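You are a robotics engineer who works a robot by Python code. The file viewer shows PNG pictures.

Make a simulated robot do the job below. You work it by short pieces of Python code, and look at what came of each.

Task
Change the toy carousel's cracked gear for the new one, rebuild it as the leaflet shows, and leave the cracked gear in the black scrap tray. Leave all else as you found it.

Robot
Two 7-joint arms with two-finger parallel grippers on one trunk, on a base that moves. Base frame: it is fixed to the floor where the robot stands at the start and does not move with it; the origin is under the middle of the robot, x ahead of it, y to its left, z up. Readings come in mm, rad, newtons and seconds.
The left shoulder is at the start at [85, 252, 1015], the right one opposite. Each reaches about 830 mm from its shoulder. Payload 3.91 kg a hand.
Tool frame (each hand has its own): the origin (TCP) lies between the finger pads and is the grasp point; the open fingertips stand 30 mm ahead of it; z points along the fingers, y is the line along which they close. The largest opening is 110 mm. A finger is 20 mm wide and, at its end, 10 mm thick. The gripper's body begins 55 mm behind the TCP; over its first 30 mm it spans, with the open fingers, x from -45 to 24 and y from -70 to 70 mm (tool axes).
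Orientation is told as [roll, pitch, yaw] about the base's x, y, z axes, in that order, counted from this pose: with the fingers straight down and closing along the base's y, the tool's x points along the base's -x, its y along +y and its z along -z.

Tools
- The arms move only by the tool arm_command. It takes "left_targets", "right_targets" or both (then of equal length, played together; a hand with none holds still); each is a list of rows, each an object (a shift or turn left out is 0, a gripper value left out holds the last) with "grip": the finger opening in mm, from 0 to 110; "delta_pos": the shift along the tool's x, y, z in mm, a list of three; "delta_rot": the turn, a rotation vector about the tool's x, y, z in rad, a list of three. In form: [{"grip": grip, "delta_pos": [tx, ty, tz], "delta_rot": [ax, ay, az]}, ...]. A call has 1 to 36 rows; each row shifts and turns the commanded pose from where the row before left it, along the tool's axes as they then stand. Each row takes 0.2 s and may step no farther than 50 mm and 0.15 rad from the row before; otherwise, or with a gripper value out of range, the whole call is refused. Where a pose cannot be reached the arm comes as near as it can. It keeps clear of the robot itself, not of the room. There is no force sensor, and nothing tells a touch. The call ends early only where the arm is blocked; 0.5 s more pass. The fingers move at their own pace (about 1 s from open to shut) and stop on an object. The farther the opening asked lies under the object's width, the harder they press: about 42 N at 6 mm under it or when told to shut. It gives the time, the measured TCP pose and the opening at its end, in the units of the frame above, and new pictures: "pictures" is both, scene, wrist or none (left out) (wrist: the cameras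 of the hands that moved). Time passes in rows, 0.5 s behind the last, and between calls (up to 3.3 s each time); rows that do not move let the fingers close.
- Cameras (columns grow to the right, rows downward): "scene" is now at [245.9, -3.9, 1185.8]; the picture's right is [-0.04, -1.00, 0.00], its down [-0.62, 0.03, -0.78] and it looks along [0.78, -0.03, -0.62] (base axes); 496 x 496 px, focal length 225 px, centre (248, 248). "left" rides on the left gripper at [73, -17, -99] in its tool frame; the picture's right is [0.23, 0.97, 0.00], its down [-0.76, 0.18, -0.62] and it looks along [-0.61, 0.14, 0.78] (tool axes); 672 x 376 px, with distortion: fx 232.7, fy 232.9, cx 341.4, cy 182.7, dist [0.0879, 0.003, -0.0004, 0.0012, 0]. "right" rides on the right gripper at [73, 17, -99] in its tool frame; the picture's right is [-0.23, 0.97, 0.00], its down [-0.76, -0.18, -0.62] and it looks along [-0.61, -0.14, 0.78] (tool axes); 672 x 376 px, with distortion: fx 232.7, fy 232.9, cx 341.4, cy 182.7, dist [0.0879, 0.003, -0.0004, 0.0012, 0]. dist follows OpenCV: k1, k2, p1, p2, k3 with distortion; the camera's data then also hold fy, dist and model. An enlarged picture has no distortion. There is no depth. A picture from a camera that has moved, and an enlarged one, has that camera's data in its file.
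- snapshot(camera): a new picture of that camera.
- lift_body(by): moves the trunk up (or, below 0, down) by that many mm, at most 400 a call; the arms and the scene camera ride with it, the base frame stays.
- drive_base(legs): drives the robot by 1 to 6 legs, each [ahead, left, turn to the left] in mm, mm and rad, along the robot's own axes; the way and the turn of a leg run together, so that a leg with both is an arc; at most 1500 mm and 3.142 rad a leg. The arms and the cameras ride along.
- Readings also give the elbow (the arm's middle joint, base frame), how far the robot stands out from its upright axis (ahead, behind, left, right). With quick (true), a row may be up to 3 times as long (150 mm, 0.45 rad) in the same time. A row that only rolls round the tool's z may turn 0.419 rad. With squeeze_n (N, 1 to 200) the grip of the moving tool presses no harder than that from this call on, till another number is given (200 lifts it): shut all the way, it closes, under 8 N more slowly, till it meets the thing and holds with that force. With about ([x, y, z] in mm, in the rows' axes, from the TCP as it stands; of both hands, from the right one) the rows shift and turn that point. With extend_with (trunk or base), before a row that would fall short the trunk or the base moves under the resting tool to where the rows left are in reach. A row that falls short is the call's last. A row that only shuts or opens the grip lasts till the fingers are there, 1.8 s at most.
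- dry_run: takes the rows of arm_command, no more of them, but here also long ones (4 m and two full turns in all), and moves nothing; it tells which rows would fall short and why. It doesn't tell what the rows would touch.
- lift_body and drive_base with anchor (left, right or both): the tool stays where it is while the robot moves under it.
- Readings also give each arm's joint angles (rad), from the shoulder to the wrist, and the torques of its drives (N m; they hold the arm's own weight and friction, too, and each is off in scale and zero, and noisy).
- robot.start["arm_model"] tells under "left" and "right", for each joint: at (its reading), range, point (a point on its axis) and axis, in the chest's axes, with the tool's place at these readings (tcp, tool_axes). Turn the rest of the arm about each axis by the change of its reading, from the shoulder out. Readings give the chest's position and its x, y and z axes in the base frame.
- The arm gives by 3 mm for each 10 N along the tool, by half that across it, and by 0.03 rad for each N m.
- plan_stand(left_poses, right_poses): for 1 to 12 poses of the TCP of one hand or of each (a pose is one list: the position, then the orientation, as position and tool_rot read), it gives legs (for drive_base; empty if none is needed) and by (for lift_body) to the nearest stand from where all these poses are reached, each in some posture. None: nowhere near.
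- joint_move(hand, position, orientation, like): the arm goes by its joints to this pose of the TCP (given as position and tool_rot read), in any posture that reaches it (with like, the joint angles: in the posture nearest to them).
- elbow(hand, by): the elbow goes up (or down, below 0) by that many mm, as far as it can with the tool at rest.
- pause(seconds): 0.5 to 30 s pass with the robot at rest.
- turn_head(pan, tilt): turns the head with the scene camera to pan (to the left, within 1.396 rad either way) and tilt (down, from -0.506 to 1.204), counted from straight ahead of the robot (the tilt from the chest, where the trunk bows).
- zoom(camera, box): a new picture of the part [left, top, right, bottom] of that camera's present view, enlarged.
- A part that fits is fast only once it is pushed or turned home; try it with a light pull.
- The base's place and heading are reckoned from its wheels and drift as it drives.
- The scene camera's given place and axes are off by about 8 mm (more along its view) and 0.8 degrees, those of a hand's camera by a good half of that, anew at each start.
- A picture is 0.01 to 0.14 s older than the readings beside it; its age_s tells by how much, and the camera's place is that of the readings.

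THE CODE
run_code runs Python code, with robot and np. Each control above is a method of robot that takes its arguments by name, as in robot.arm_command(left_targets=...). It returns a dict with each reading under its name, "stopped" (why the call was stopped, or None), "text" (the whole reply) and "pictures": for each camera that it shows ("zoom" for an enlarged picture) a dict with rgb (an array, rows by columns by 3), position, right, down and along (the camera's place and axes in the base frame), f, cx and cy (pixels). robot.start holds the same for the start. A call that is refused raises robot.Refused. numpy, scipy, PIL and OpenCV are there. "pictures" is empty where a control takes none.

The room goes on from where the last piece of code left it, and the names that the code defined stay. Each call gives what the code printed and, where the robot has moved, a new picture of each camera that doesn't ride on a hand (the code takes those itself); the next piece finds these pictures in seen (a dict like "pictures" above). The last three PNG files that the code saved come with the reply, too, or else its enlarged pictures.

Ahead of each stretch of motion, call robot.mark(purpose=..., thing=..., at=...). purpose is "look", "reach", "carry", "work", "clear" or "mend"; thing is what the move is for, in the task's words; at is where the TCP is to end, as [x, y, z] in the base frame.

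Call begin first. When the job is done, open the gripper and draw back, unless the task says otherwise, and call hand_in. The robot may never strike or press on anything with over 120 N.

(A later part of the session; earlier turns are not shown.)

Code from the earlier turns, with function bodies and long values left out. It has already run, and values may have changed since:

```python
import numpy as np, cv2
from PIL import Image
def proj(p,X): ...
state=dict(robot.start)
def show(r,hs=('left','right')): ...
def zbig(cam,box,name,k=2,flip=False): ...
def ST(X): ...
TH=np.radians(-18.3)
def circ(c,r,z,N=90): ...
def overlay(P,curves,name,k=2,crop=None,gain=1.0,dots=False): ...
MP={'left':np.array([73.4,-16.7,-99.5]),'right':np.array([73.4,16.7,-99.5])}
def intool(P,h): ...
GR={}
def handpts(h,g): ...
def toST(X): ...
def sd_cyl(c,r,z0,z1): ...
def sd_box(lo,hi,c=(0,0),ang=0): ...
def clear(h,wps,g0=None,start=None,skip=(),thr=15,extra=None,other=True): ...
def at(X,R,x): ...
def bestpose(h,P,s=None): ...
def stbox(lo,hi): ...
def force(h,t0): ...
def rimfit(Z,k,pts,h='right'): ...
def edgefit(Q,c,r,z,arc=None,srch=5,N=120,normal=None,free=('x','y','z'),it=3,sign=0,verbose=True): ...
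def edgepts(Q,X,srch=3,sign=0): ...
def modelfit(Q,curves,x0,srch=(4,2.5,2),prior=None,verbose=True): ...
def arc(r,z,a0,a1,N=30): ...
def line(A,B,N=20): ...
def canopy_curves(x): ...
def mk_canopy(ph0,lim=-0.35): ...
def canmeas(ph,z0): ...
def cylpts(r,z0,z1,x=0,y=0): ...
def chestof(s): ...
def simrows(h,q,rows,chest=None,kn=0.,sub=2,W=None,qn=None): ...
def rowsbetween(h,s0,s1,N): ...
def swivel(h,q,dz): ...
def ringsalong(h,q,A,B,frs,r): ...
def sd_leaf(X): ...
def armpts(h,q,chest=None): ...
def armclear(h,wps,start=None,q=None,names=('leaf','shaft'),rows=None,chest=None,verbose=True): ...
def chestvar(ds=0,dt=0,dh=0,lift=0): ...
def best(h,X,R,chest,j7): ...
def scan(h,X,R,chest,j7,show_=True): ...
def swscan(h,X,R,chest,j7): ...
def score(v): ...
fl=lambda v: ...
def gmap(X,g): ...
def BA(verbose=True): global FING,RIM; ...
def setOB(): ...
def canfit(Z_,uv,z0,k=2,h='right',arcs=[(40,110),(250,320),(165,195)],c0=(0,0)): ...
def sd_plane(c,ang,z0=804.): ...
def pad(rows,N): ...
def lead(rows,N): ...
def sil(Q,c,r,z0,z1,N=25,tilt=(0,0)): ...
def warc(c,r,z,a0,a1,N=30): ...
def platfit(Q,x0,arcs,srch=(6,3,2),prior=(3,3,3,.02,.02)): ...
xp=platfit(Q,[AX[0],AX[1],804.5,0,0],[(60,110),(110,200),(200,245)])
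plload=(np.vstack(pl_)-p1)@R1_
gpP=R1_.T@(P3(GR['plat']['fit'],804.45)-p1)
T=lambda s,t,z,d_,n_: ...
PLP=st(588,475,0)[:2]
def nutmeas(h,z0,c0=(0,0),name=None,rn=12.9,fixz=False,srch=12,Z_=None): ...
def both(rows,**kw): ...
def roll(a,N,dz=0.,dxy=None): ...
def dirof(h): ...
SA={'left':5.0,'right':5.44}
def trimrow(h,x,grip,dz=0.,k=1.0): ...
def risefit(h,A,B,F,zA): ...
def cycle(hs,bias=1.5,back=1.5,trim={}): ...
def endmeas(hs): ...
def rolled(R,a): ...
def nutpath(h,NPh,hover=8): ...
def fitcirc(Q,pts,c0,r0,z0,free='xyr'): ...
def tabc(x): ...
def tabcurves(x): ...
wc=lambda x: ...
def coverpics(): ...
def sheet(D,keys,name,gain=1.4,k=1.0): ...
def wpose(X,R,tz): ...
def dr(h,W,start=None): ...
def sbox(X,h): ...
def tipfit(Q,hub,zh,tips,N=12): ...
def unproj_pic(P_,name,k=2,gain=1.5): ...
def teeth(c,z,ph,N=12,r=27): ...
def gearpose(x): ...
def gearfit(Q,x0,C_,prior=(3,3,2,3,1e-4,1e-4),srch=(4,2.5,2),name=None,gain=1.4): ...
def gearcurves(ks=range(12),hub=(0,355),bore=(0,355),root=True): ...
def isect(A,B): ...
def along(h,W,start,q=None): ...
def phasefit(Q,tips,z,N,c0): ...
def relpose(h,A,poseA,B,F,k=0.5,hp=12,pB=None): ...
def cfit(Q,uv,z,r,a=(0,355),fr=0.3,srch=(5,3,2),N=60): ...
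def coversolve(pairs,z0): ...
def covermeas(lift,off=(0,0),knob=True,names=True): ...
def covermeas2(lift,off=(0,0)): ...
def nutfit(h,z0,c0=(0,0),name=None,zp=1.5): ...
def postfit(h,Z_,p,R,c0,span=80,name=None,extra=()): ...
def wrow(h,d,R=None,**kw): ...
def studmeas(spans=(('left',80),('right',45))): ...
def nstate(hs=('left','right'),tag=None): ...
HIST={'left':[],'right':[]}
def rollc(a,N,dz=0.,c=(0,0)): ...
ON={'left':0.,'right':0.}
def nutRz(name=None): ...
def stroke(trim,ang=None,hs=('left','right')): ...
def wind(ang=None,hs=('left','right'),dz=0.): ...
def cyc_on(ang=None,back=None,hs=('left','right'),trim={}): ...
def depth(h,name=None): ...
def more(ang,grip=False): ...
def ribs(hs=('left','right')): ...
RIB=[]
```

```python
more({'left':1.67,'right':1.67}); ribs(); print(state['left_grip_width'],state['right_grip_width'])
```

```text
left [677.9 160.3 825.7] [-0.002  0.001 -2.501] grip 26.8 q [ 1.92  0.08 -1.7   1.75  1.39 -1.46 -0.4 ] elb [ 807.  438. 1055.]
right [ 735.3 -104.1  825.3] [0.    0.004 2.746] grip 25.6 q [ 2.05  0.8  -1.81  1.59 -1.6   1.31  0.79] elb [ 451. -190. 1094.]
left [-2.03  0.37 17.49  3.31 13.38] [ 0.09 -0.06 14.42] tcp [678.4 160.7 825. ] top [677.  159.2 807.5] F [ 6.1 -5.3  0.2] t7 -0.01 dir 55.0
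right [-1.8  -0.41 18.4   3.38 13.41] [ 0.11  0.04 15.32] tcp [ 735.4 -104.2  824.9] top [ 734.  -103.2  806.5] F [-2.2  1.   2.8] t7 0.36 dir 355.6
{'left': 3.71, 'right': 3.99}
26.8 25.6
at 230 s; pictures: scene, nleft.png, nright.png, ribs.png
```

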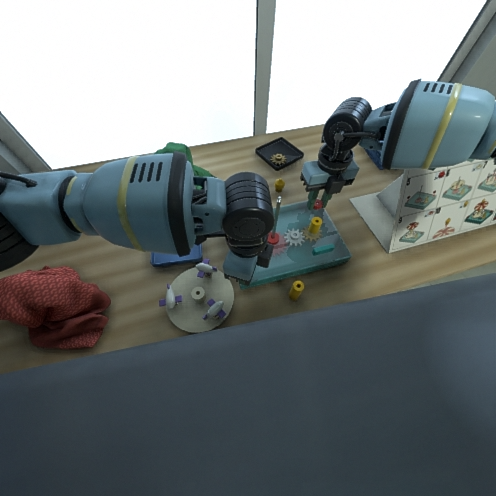

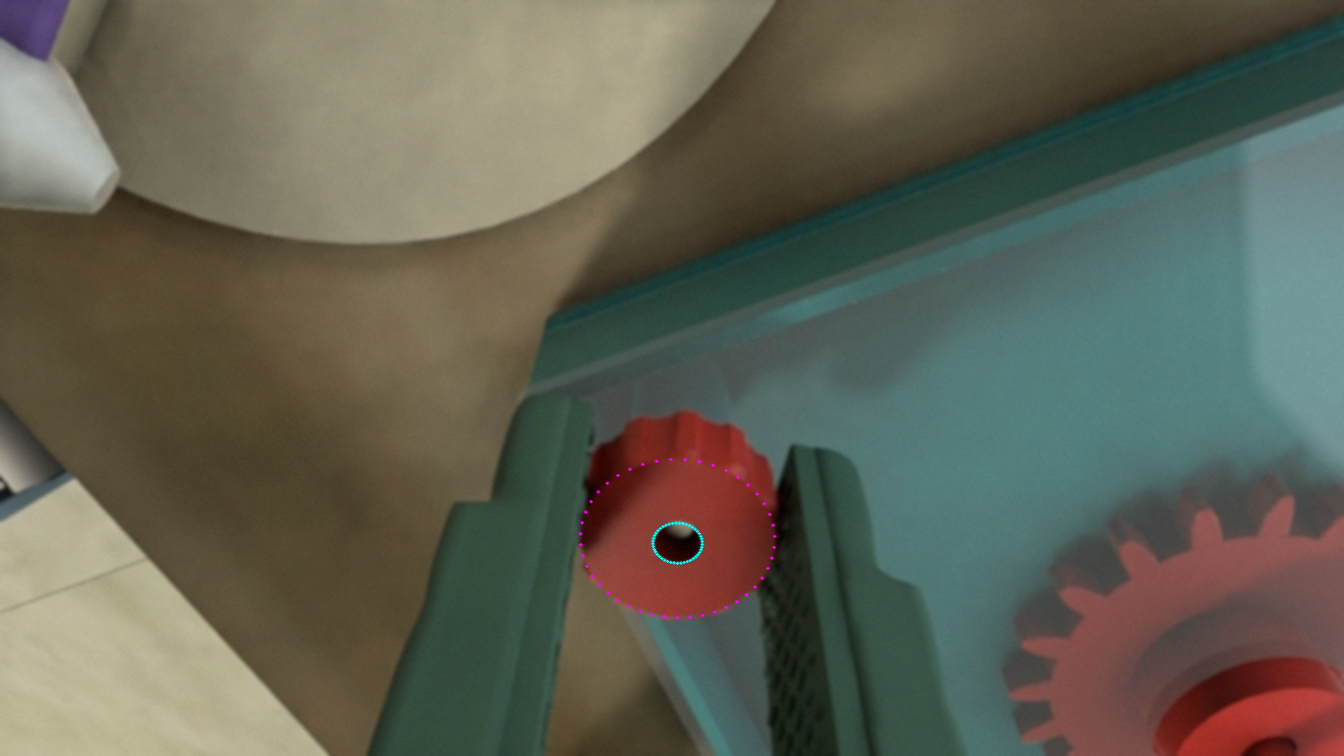

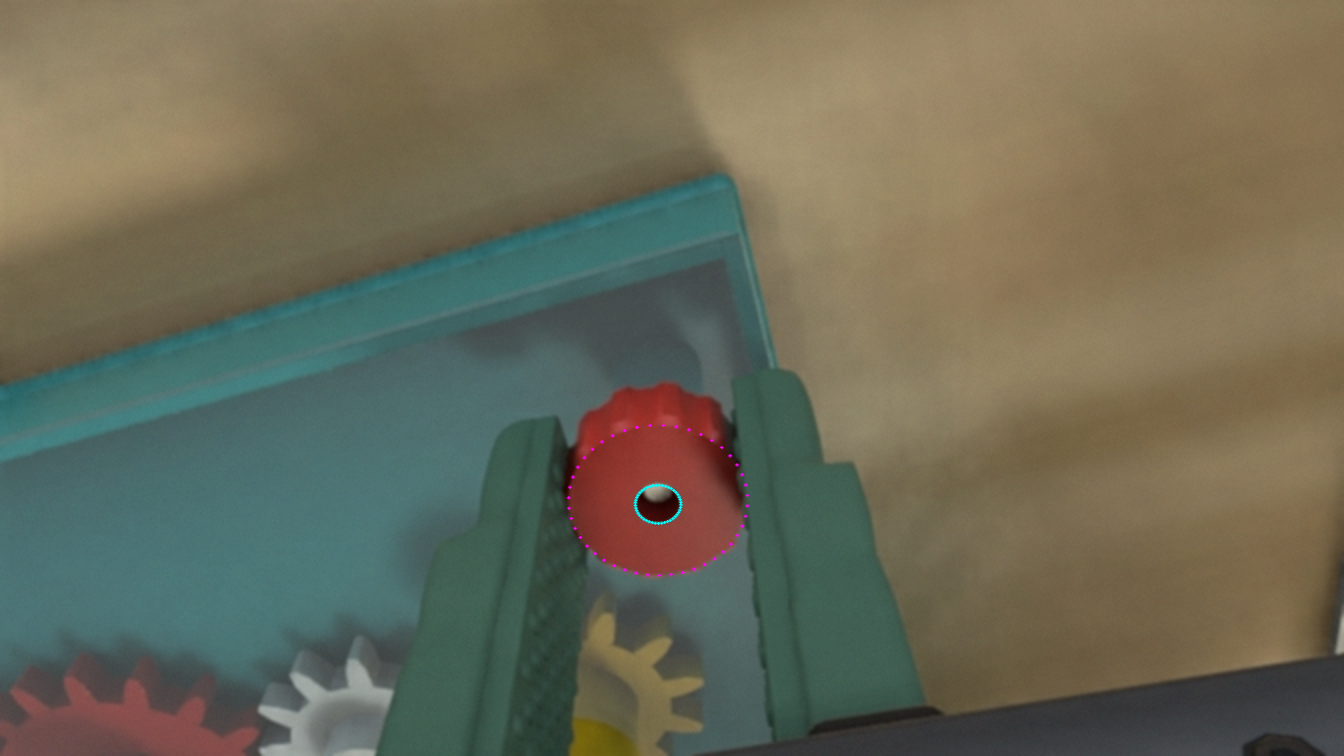

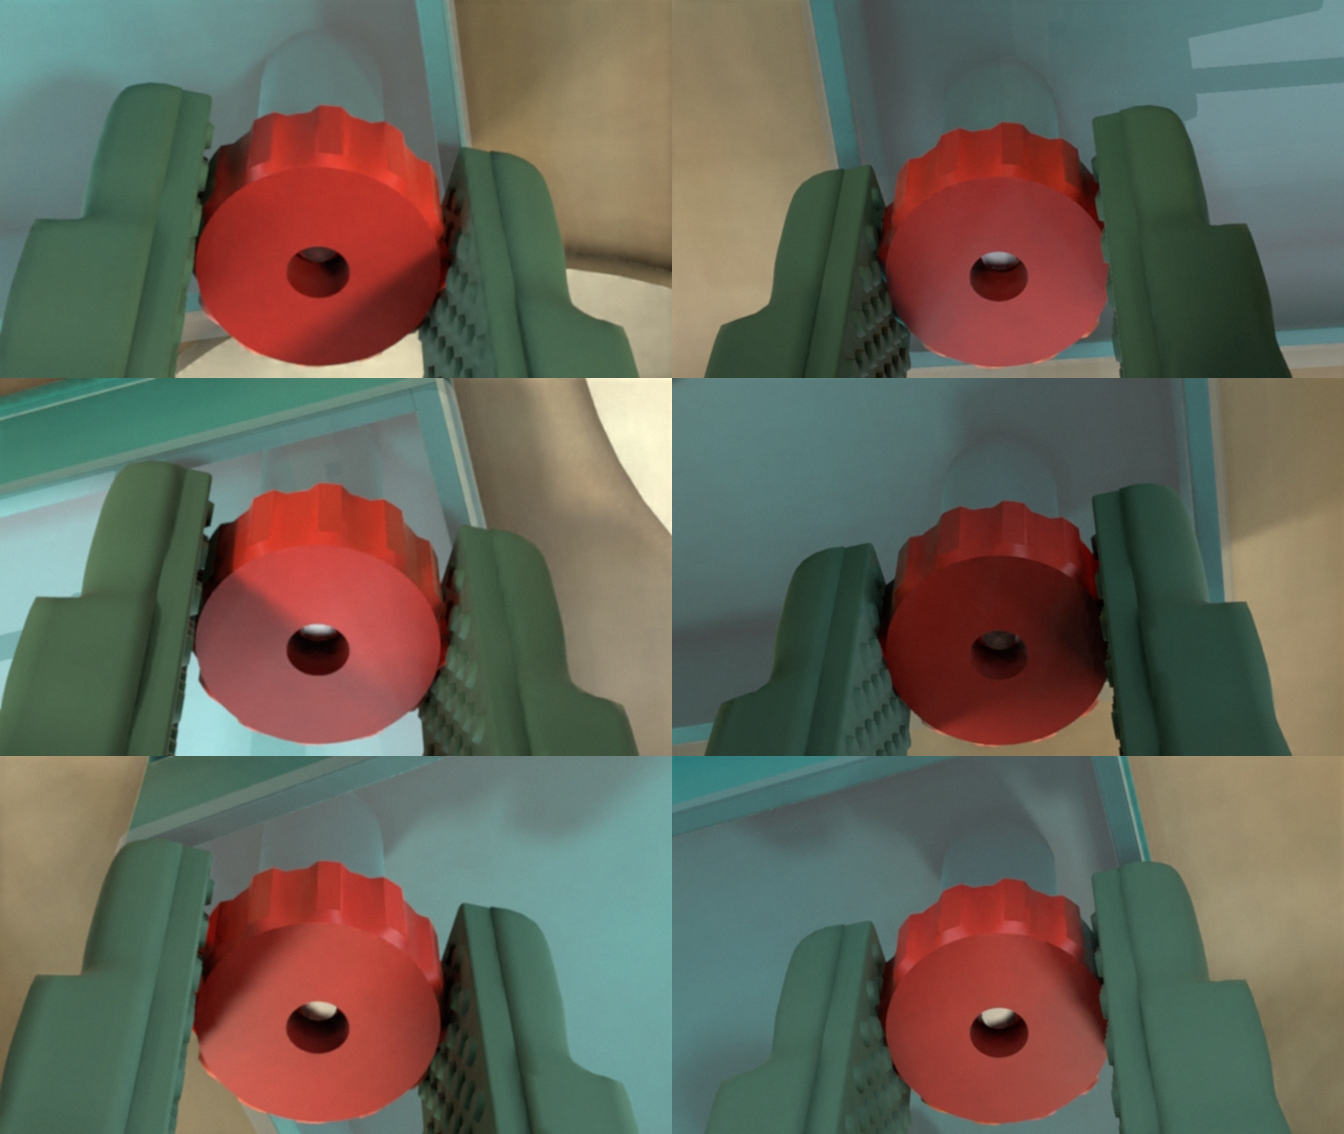

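```python
more({'left':1.66,'right':1.25}); ribs(); print(state['left_grip_width'],state['right_grip_width'])
```

```text
left [678.7 160.6 824.1] [-0.002 -0.002  2.123] grip 26.8 q [ 2.    0.07 -1.77  1.75  1.45 -1.39 -2.05] elb [ 805.  436. 1074.]
right [ 734.9 -103.6  825.6] [0.003 0.004 1.504] grip 26.8 q [ 2.05  0.8  -1.8   1.6  -1.6   1.33  2.03] elb [ 450. -191. 1092.]
left [-2.12  0.43 17.49  3.35 13.14] [-0.62  0.14 15.42] tcp [679.2 160.4 824.3] top [677.7 162.  806.9] F [ 1.9 -2.9  3.5] t7 0.08 dir 319.9
right [-0.61 -0.36 18.4   3.32 13.16] [ 0.69 -0.06 16.37] tcp [ 735.3 -103.6  825.4] top [ 735.7 -103.1  807. ] F [-0.6 -1.2  2.9] t7 0.46 dir 284.5
{'left': 3.98, 'right': 4.19}
26.8 26.8
at 231 s; pictures: scene, nleft.png, nright.png, ribs.png
```

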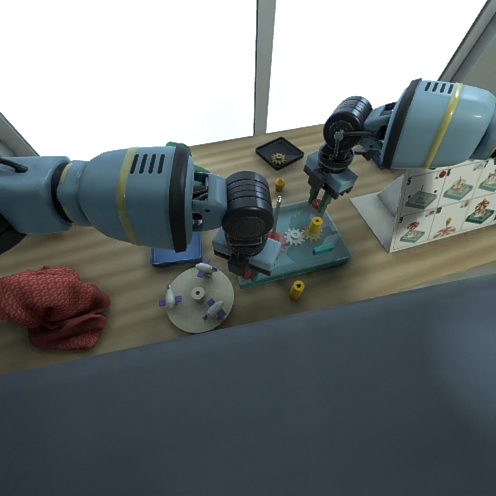

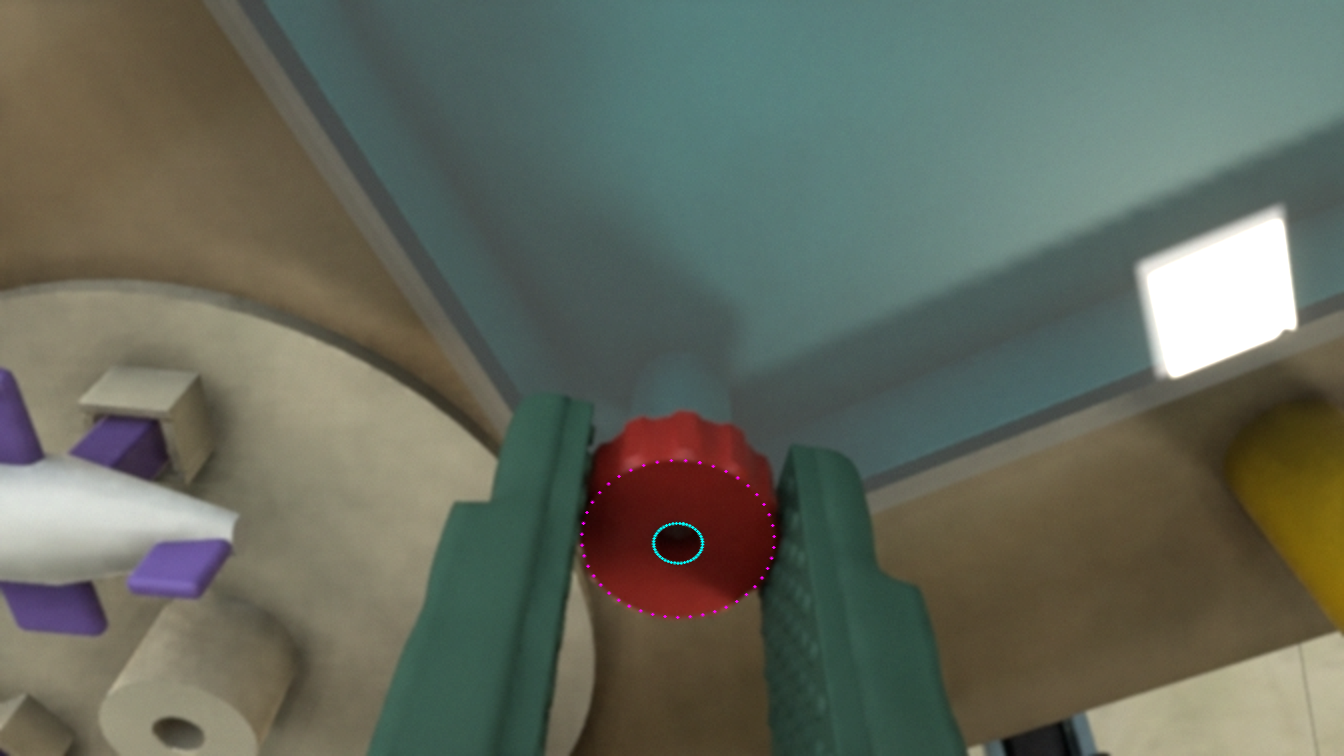

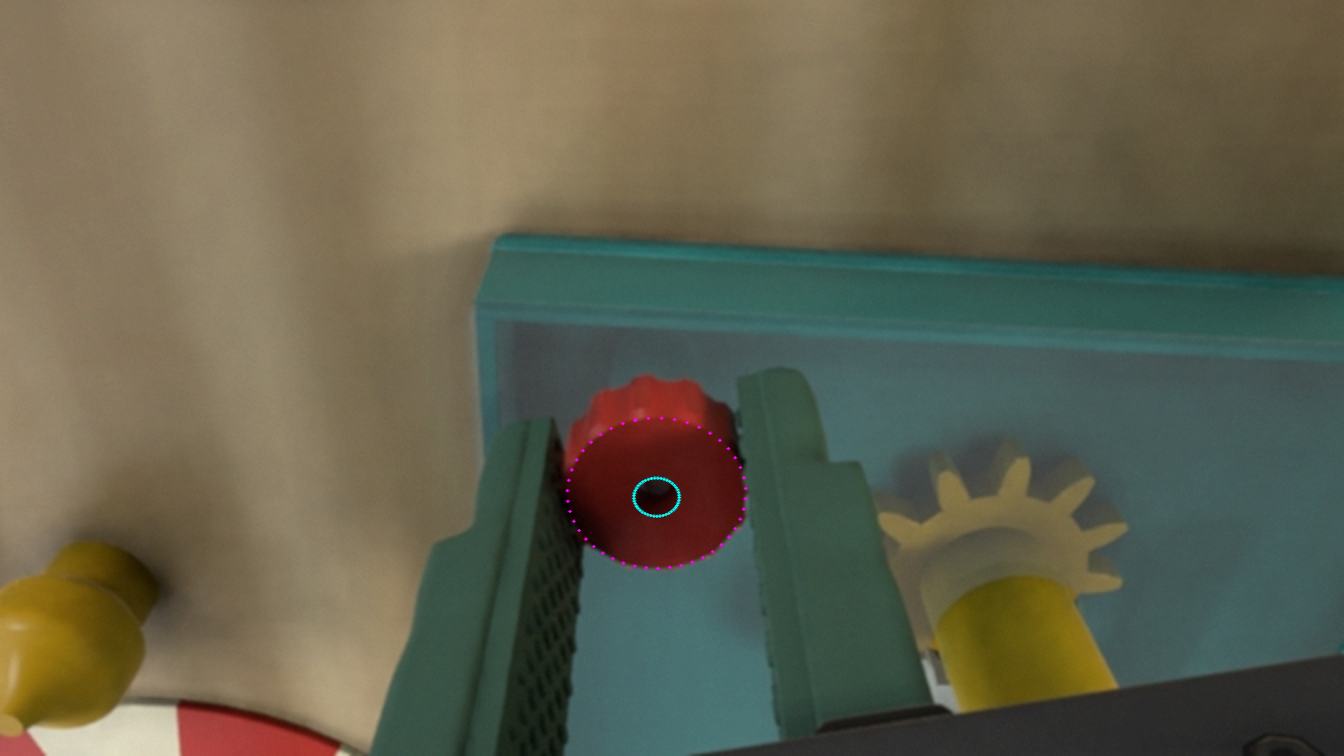

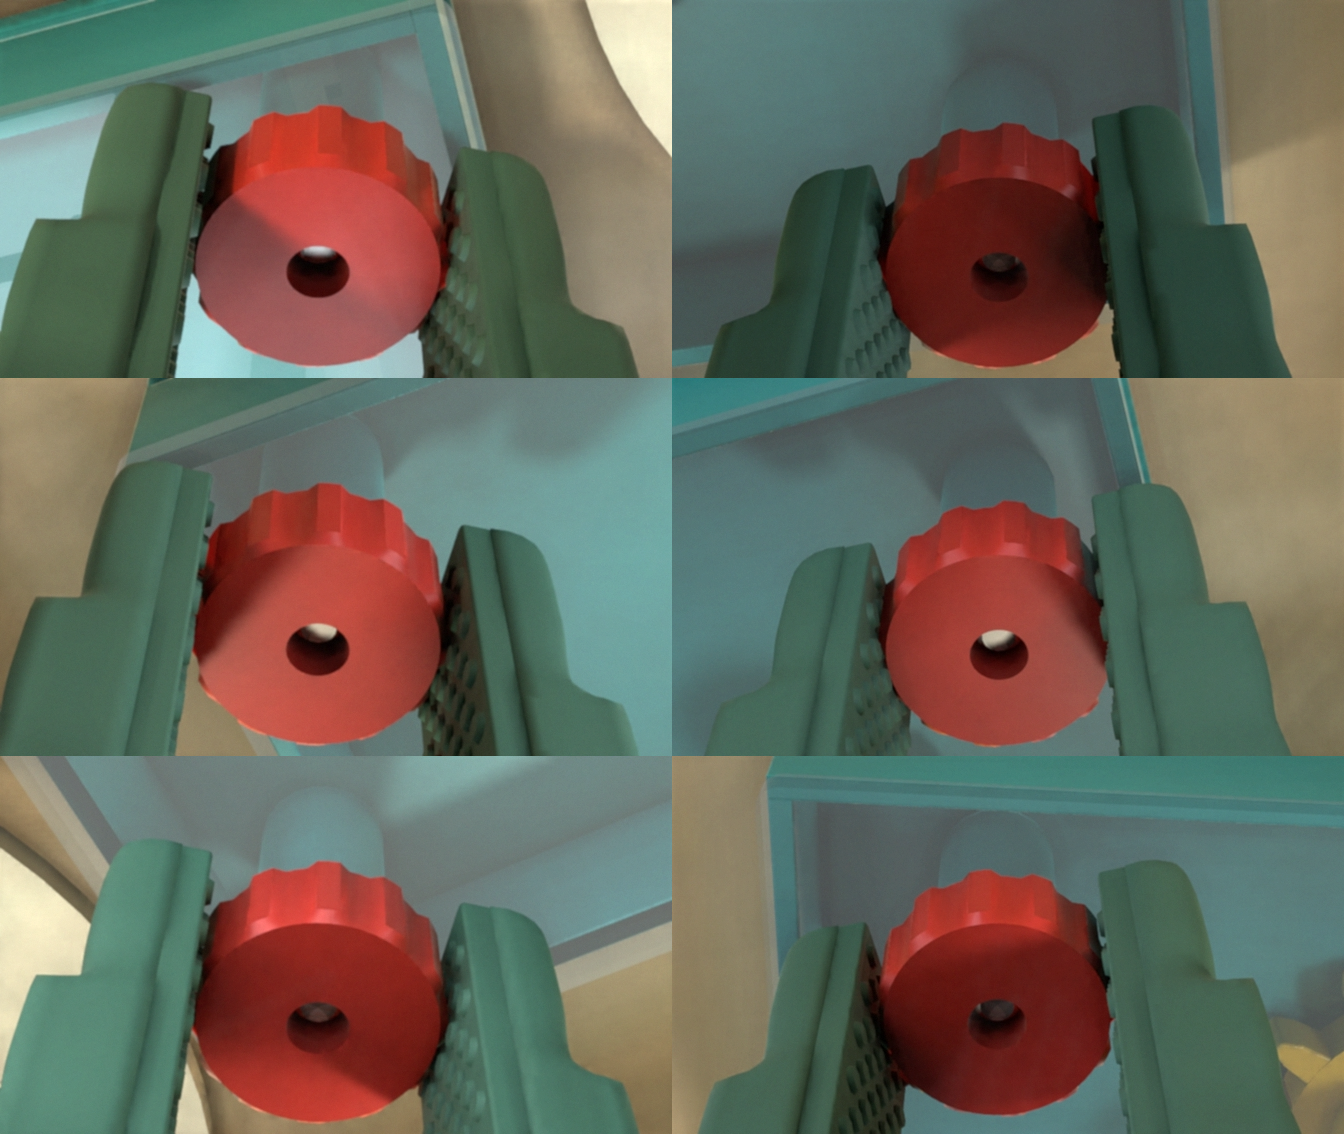

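```python
r=both({'left':[dict(grip=36)]+rollc(-1.67,4,-0.5)+[dict(grip=0)]}); ribs(); t0={h:state[h+'_joint torques'][6] for h in ON}; print(t0,state['left_grip_width'])
more({'left':0.8,'right':0.2}); ribs(); print(state['left_grip_width'],state['right_grip_width'])
```

```text
{'left': -0.03, 'right': 0.31} 26.8
left [677.5 160.6 825.9] [-0.001 -0.002  2.993] grip 25.2 q [ 1.97  0.08 -1.74  1.75  1.43 -1.42 -1.19] elb [ 808.  438. 1065.]
right [ 734.6 -103.5  825.6] [0.    0.002 1.305] grip 26.8 q [ 2.04  0.8  -1.79  1.59 -1.61  1.33  2.23] elb [ 450. -191. 1092.]
left [-0.8   0.07 17.49  3.27 13.21] [-0.1  -0.06 16.34] tcp [678.4 160.6 825.7] top [677.6 160.7 808.3] F [ 4.4 -2.4 -2.7] t7 -0.18 dir 9.8
right [ 0.35 -0.31 18.4   3.31 13.1 ] [ 1.43 -0.06 16.72] tcp [ 735.2 -103.3  825.6] top [ 735.4 -103.8  807.2] F [-1.  -1.3  2.7] t7 0.4 dir 273.1
{'left': 4.11, 'right': 4.23}
25.2 26.8
at 236 s; pictures: scene, nleft.png, nright.png, ribs.png
```

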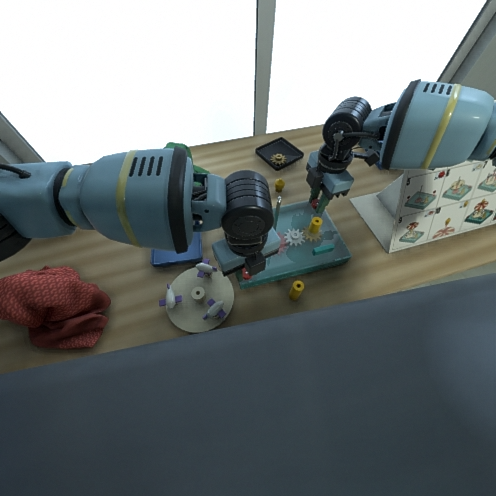

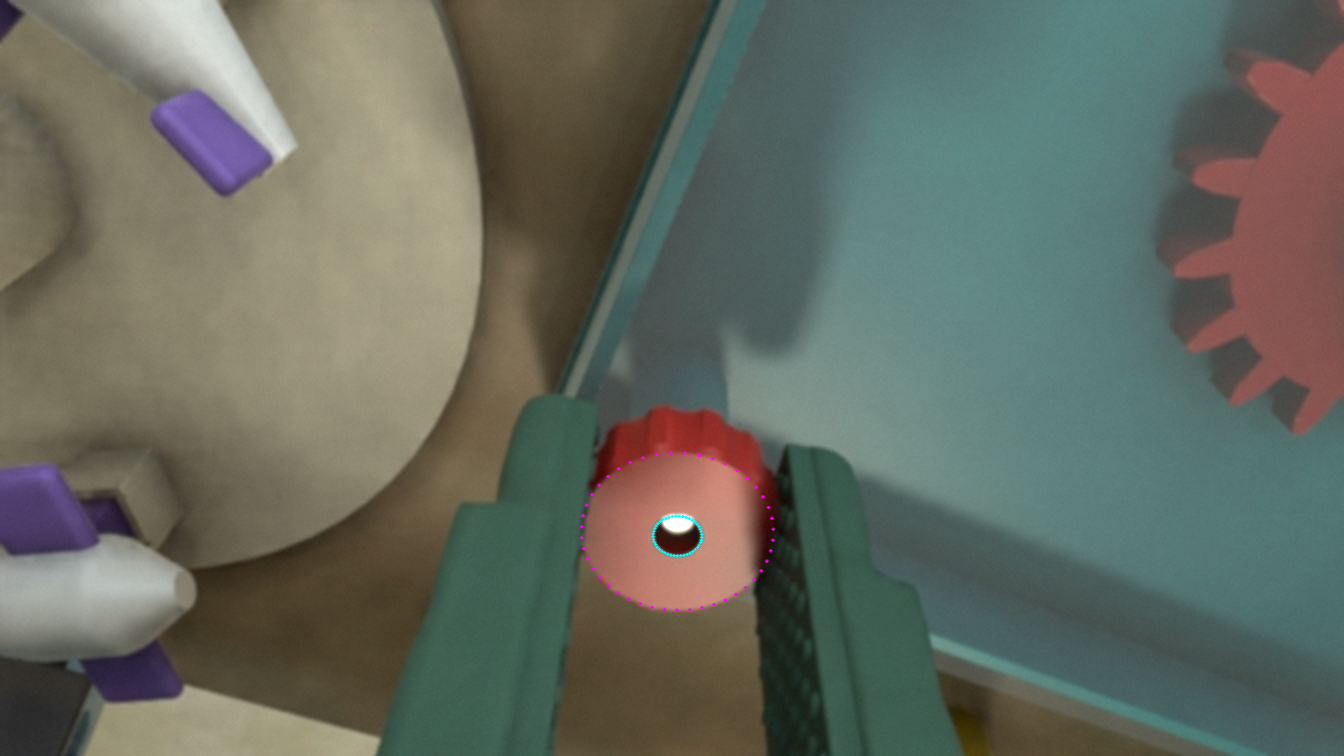

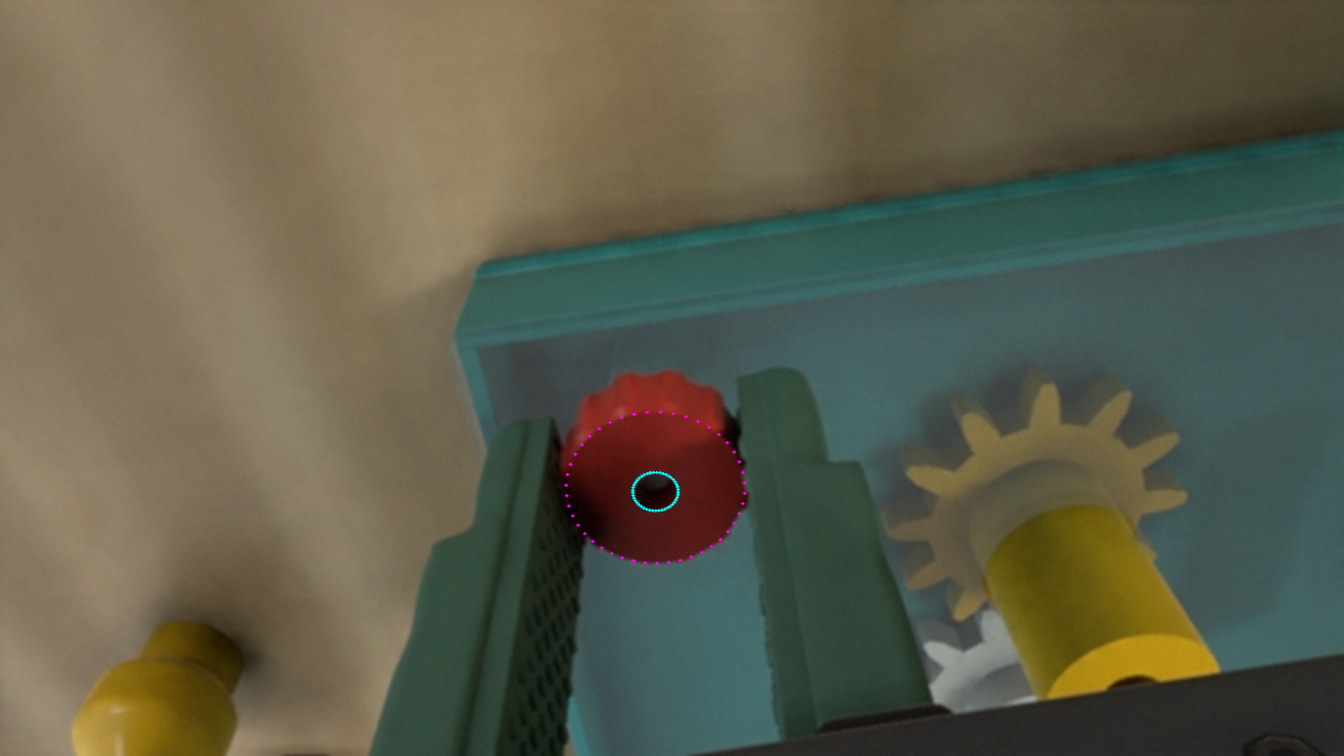

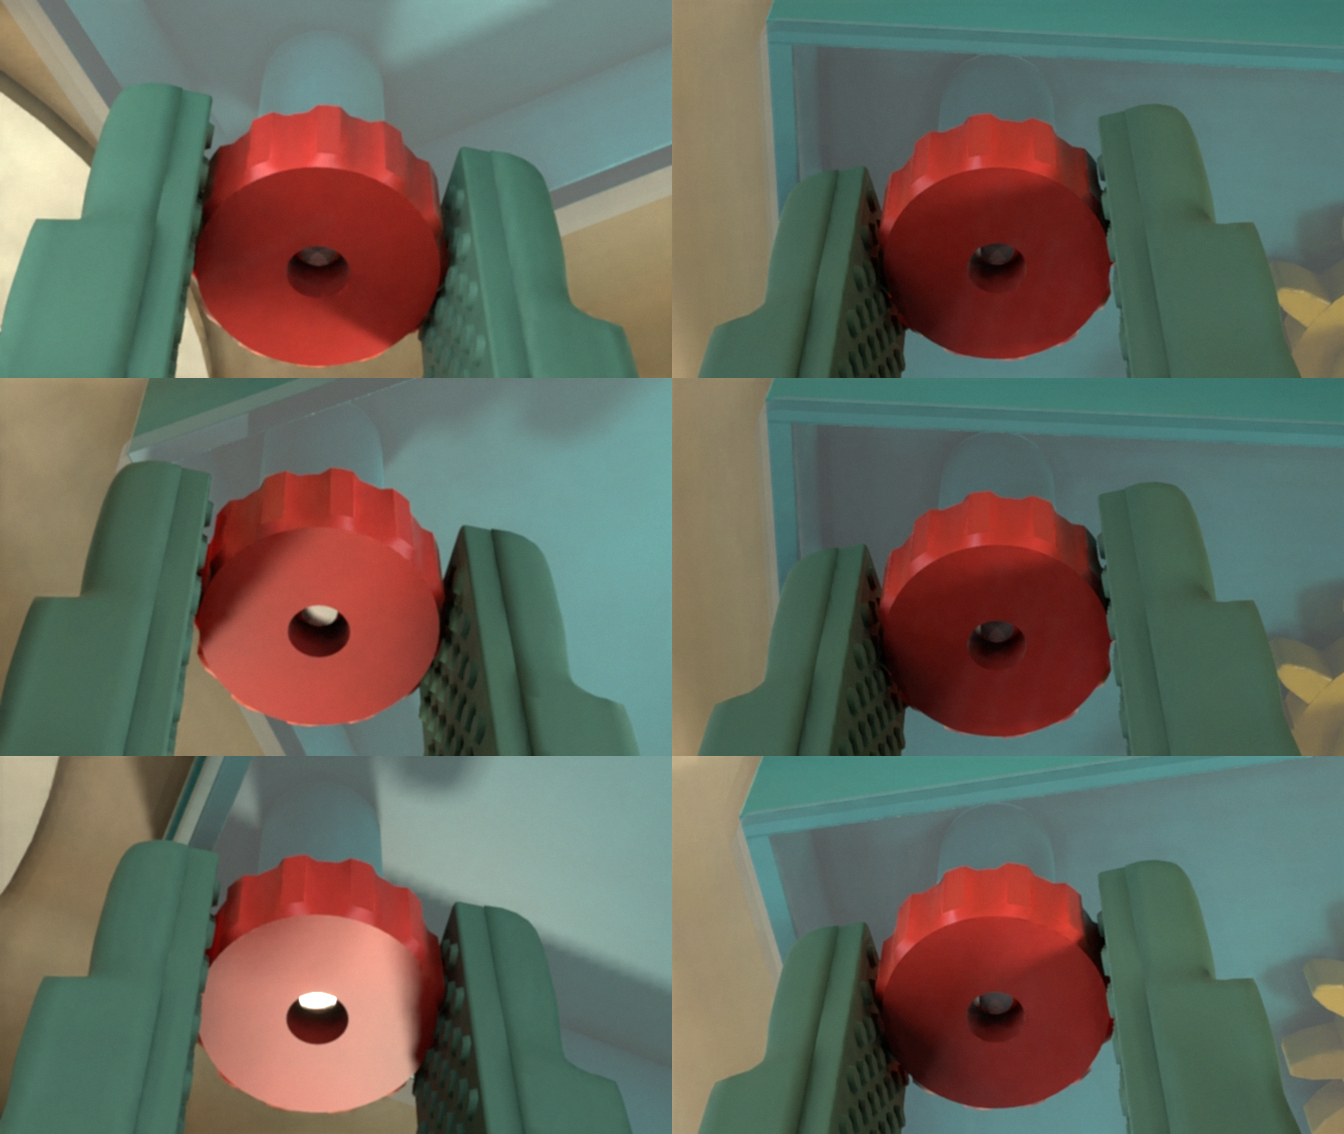

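```python
robot.mark(purpose='work',thing='red nuts',at=[678.,161.,827.5])
r=both({h:[dict(delta_pos=[0,0,-1.5])] for h in ON}); nstate(); ribs()
np.set_printoptions(suppress=True,precision=3)
for k in('plat','sleeve','canopy','finial'):
    print(k)
    for kk,v in GR[k].items():
        if isinstance(v,tuple) and len(v)==2 and np.shape(v[1])==(3,3): 
            Rv=v[1]; print('  ',kk,ST(v[0]),'dir',round((np.degrees(np.arctan2(Rv[1,0],Rv[0,0])-TH))%360,1),'tilt',round(np.degrees(np.arccos(-Rv[2,2])),1))
        else: print('  ',kk,v if not isinstance(v,dict) else list(v.keys())[:8])
print(gpP,PLP,xp,np.shape(plload))
```

```text
left [-0.8   0.07 17.49  3.28 13.21] [-0.09 -0.07 16.32] tcp [678.5 160.6 825.7] top [677.6 160.7 808.3] F [ 3.6 -2.7  1.5] t7 0.0 dir 9.7
right [ 0.34 -0.31 18.4   3.31 13.08] [ 1.43 -0.05 16.71] tcp [ 735.2 -103.3  825.7] top [ 735.4 -103.8  807.3] F [-0.5 -0.8  5.1] t7 0.3 dir 272.8
plat
   pose [656.3 283.  836.3] dir 154.9 tilt 40.1
   pic ['position', 'right', 'down', 'along', 'f', 'cx', 'cy', 'age_s']
   fit [721.631  53.315 804.435  -0.001   0.002]
   uppic ['position', 'right', 'down', 'along', 'f', 'cx', 'cy', 'age_s']
   upfull ['position', 'right', 'down', 'along', 'f', 'cx', 'cy', 'fy']
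   up [658.5 283.2 983.1] dir 154.9 tilt 40.1
   park [585.7 487.8 797.7] dir 88.4 tilt 40.2
   parkpic ['position', 'right', 'down', 'along', 'f', 'cx', 'cy', 'age_s']
   parkpic2 ['position', 'right', 'down', 'along', 'f', 'cx', 'cy', 'age_s']
   park2 [585.8 488.4 796.7] dir 88.3 tilt 39.9
sleeve
   pose [664.6 287.3 885.3] dir 110.1 tilt 39.8
   pic ['position', 'right', 'down', 'along', 'f', 'cx', 'cy', 'age_s']
   park [528.  284.9 815.8] dir 99.9 tilt 40.3
   parkpic ['position', 'right', 'down', 'along', 'f', 'cx', 'cy', 'age_s']
   parkxy [588.984  93.729]
   parkpic2 ['position', 'right', 'down', 'along', 'f', 'cx', 'cy', 'age_s']
canopy
   pose [668.  278.9 939.8] dir 104.8 tilt 0.1
   pic ['position', 'right', 'down', 'along', 'f', 'cx', 'cy', 'age_s']
   rim [-1.031  0.195 47.086 74.4  ]
   hub [-0.963  0.097 17.086 13.8  ]
   park [852.3 299.7 810. ] dir 40.0 tilt 0.1
   parkpic ['position', 'right', 'down', 'along', 'f', 'cx', 'cy', 'age_s']
   parkrel [-1.368  0.25  44.92  74.4  ]
finial
   vp [666.9 279.7 961.7] dir 140.1 tilt 0.3
   read [665.6 280.2 961.7] dir 139.9 tilt 0.3
   pic ['position', 'right', 'down', 'along', 'f', 'cx', 'cy', 'age_s']
   pic2 ['position', 'right', 'down', 'along', 'f', 'cx', 'cy', 'age_s']
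   free [667.3 277.4 969.7] dir 250.2 tilt 0.4
   park [848.9 188.9 797.8] dir 165.3 tilt 0.2
   parkpic ['position', 'right', 'down', 'along', 'f', 'cx', 'cy', 'age_s']
[10.289  0.032 32.997] [707.409 266.35 ] [721.631  53.315 804.435  -0.001   0.002] (732, 3)
at 236 s; pictures: scene, nleft.png, nright.png, ribs.png
```

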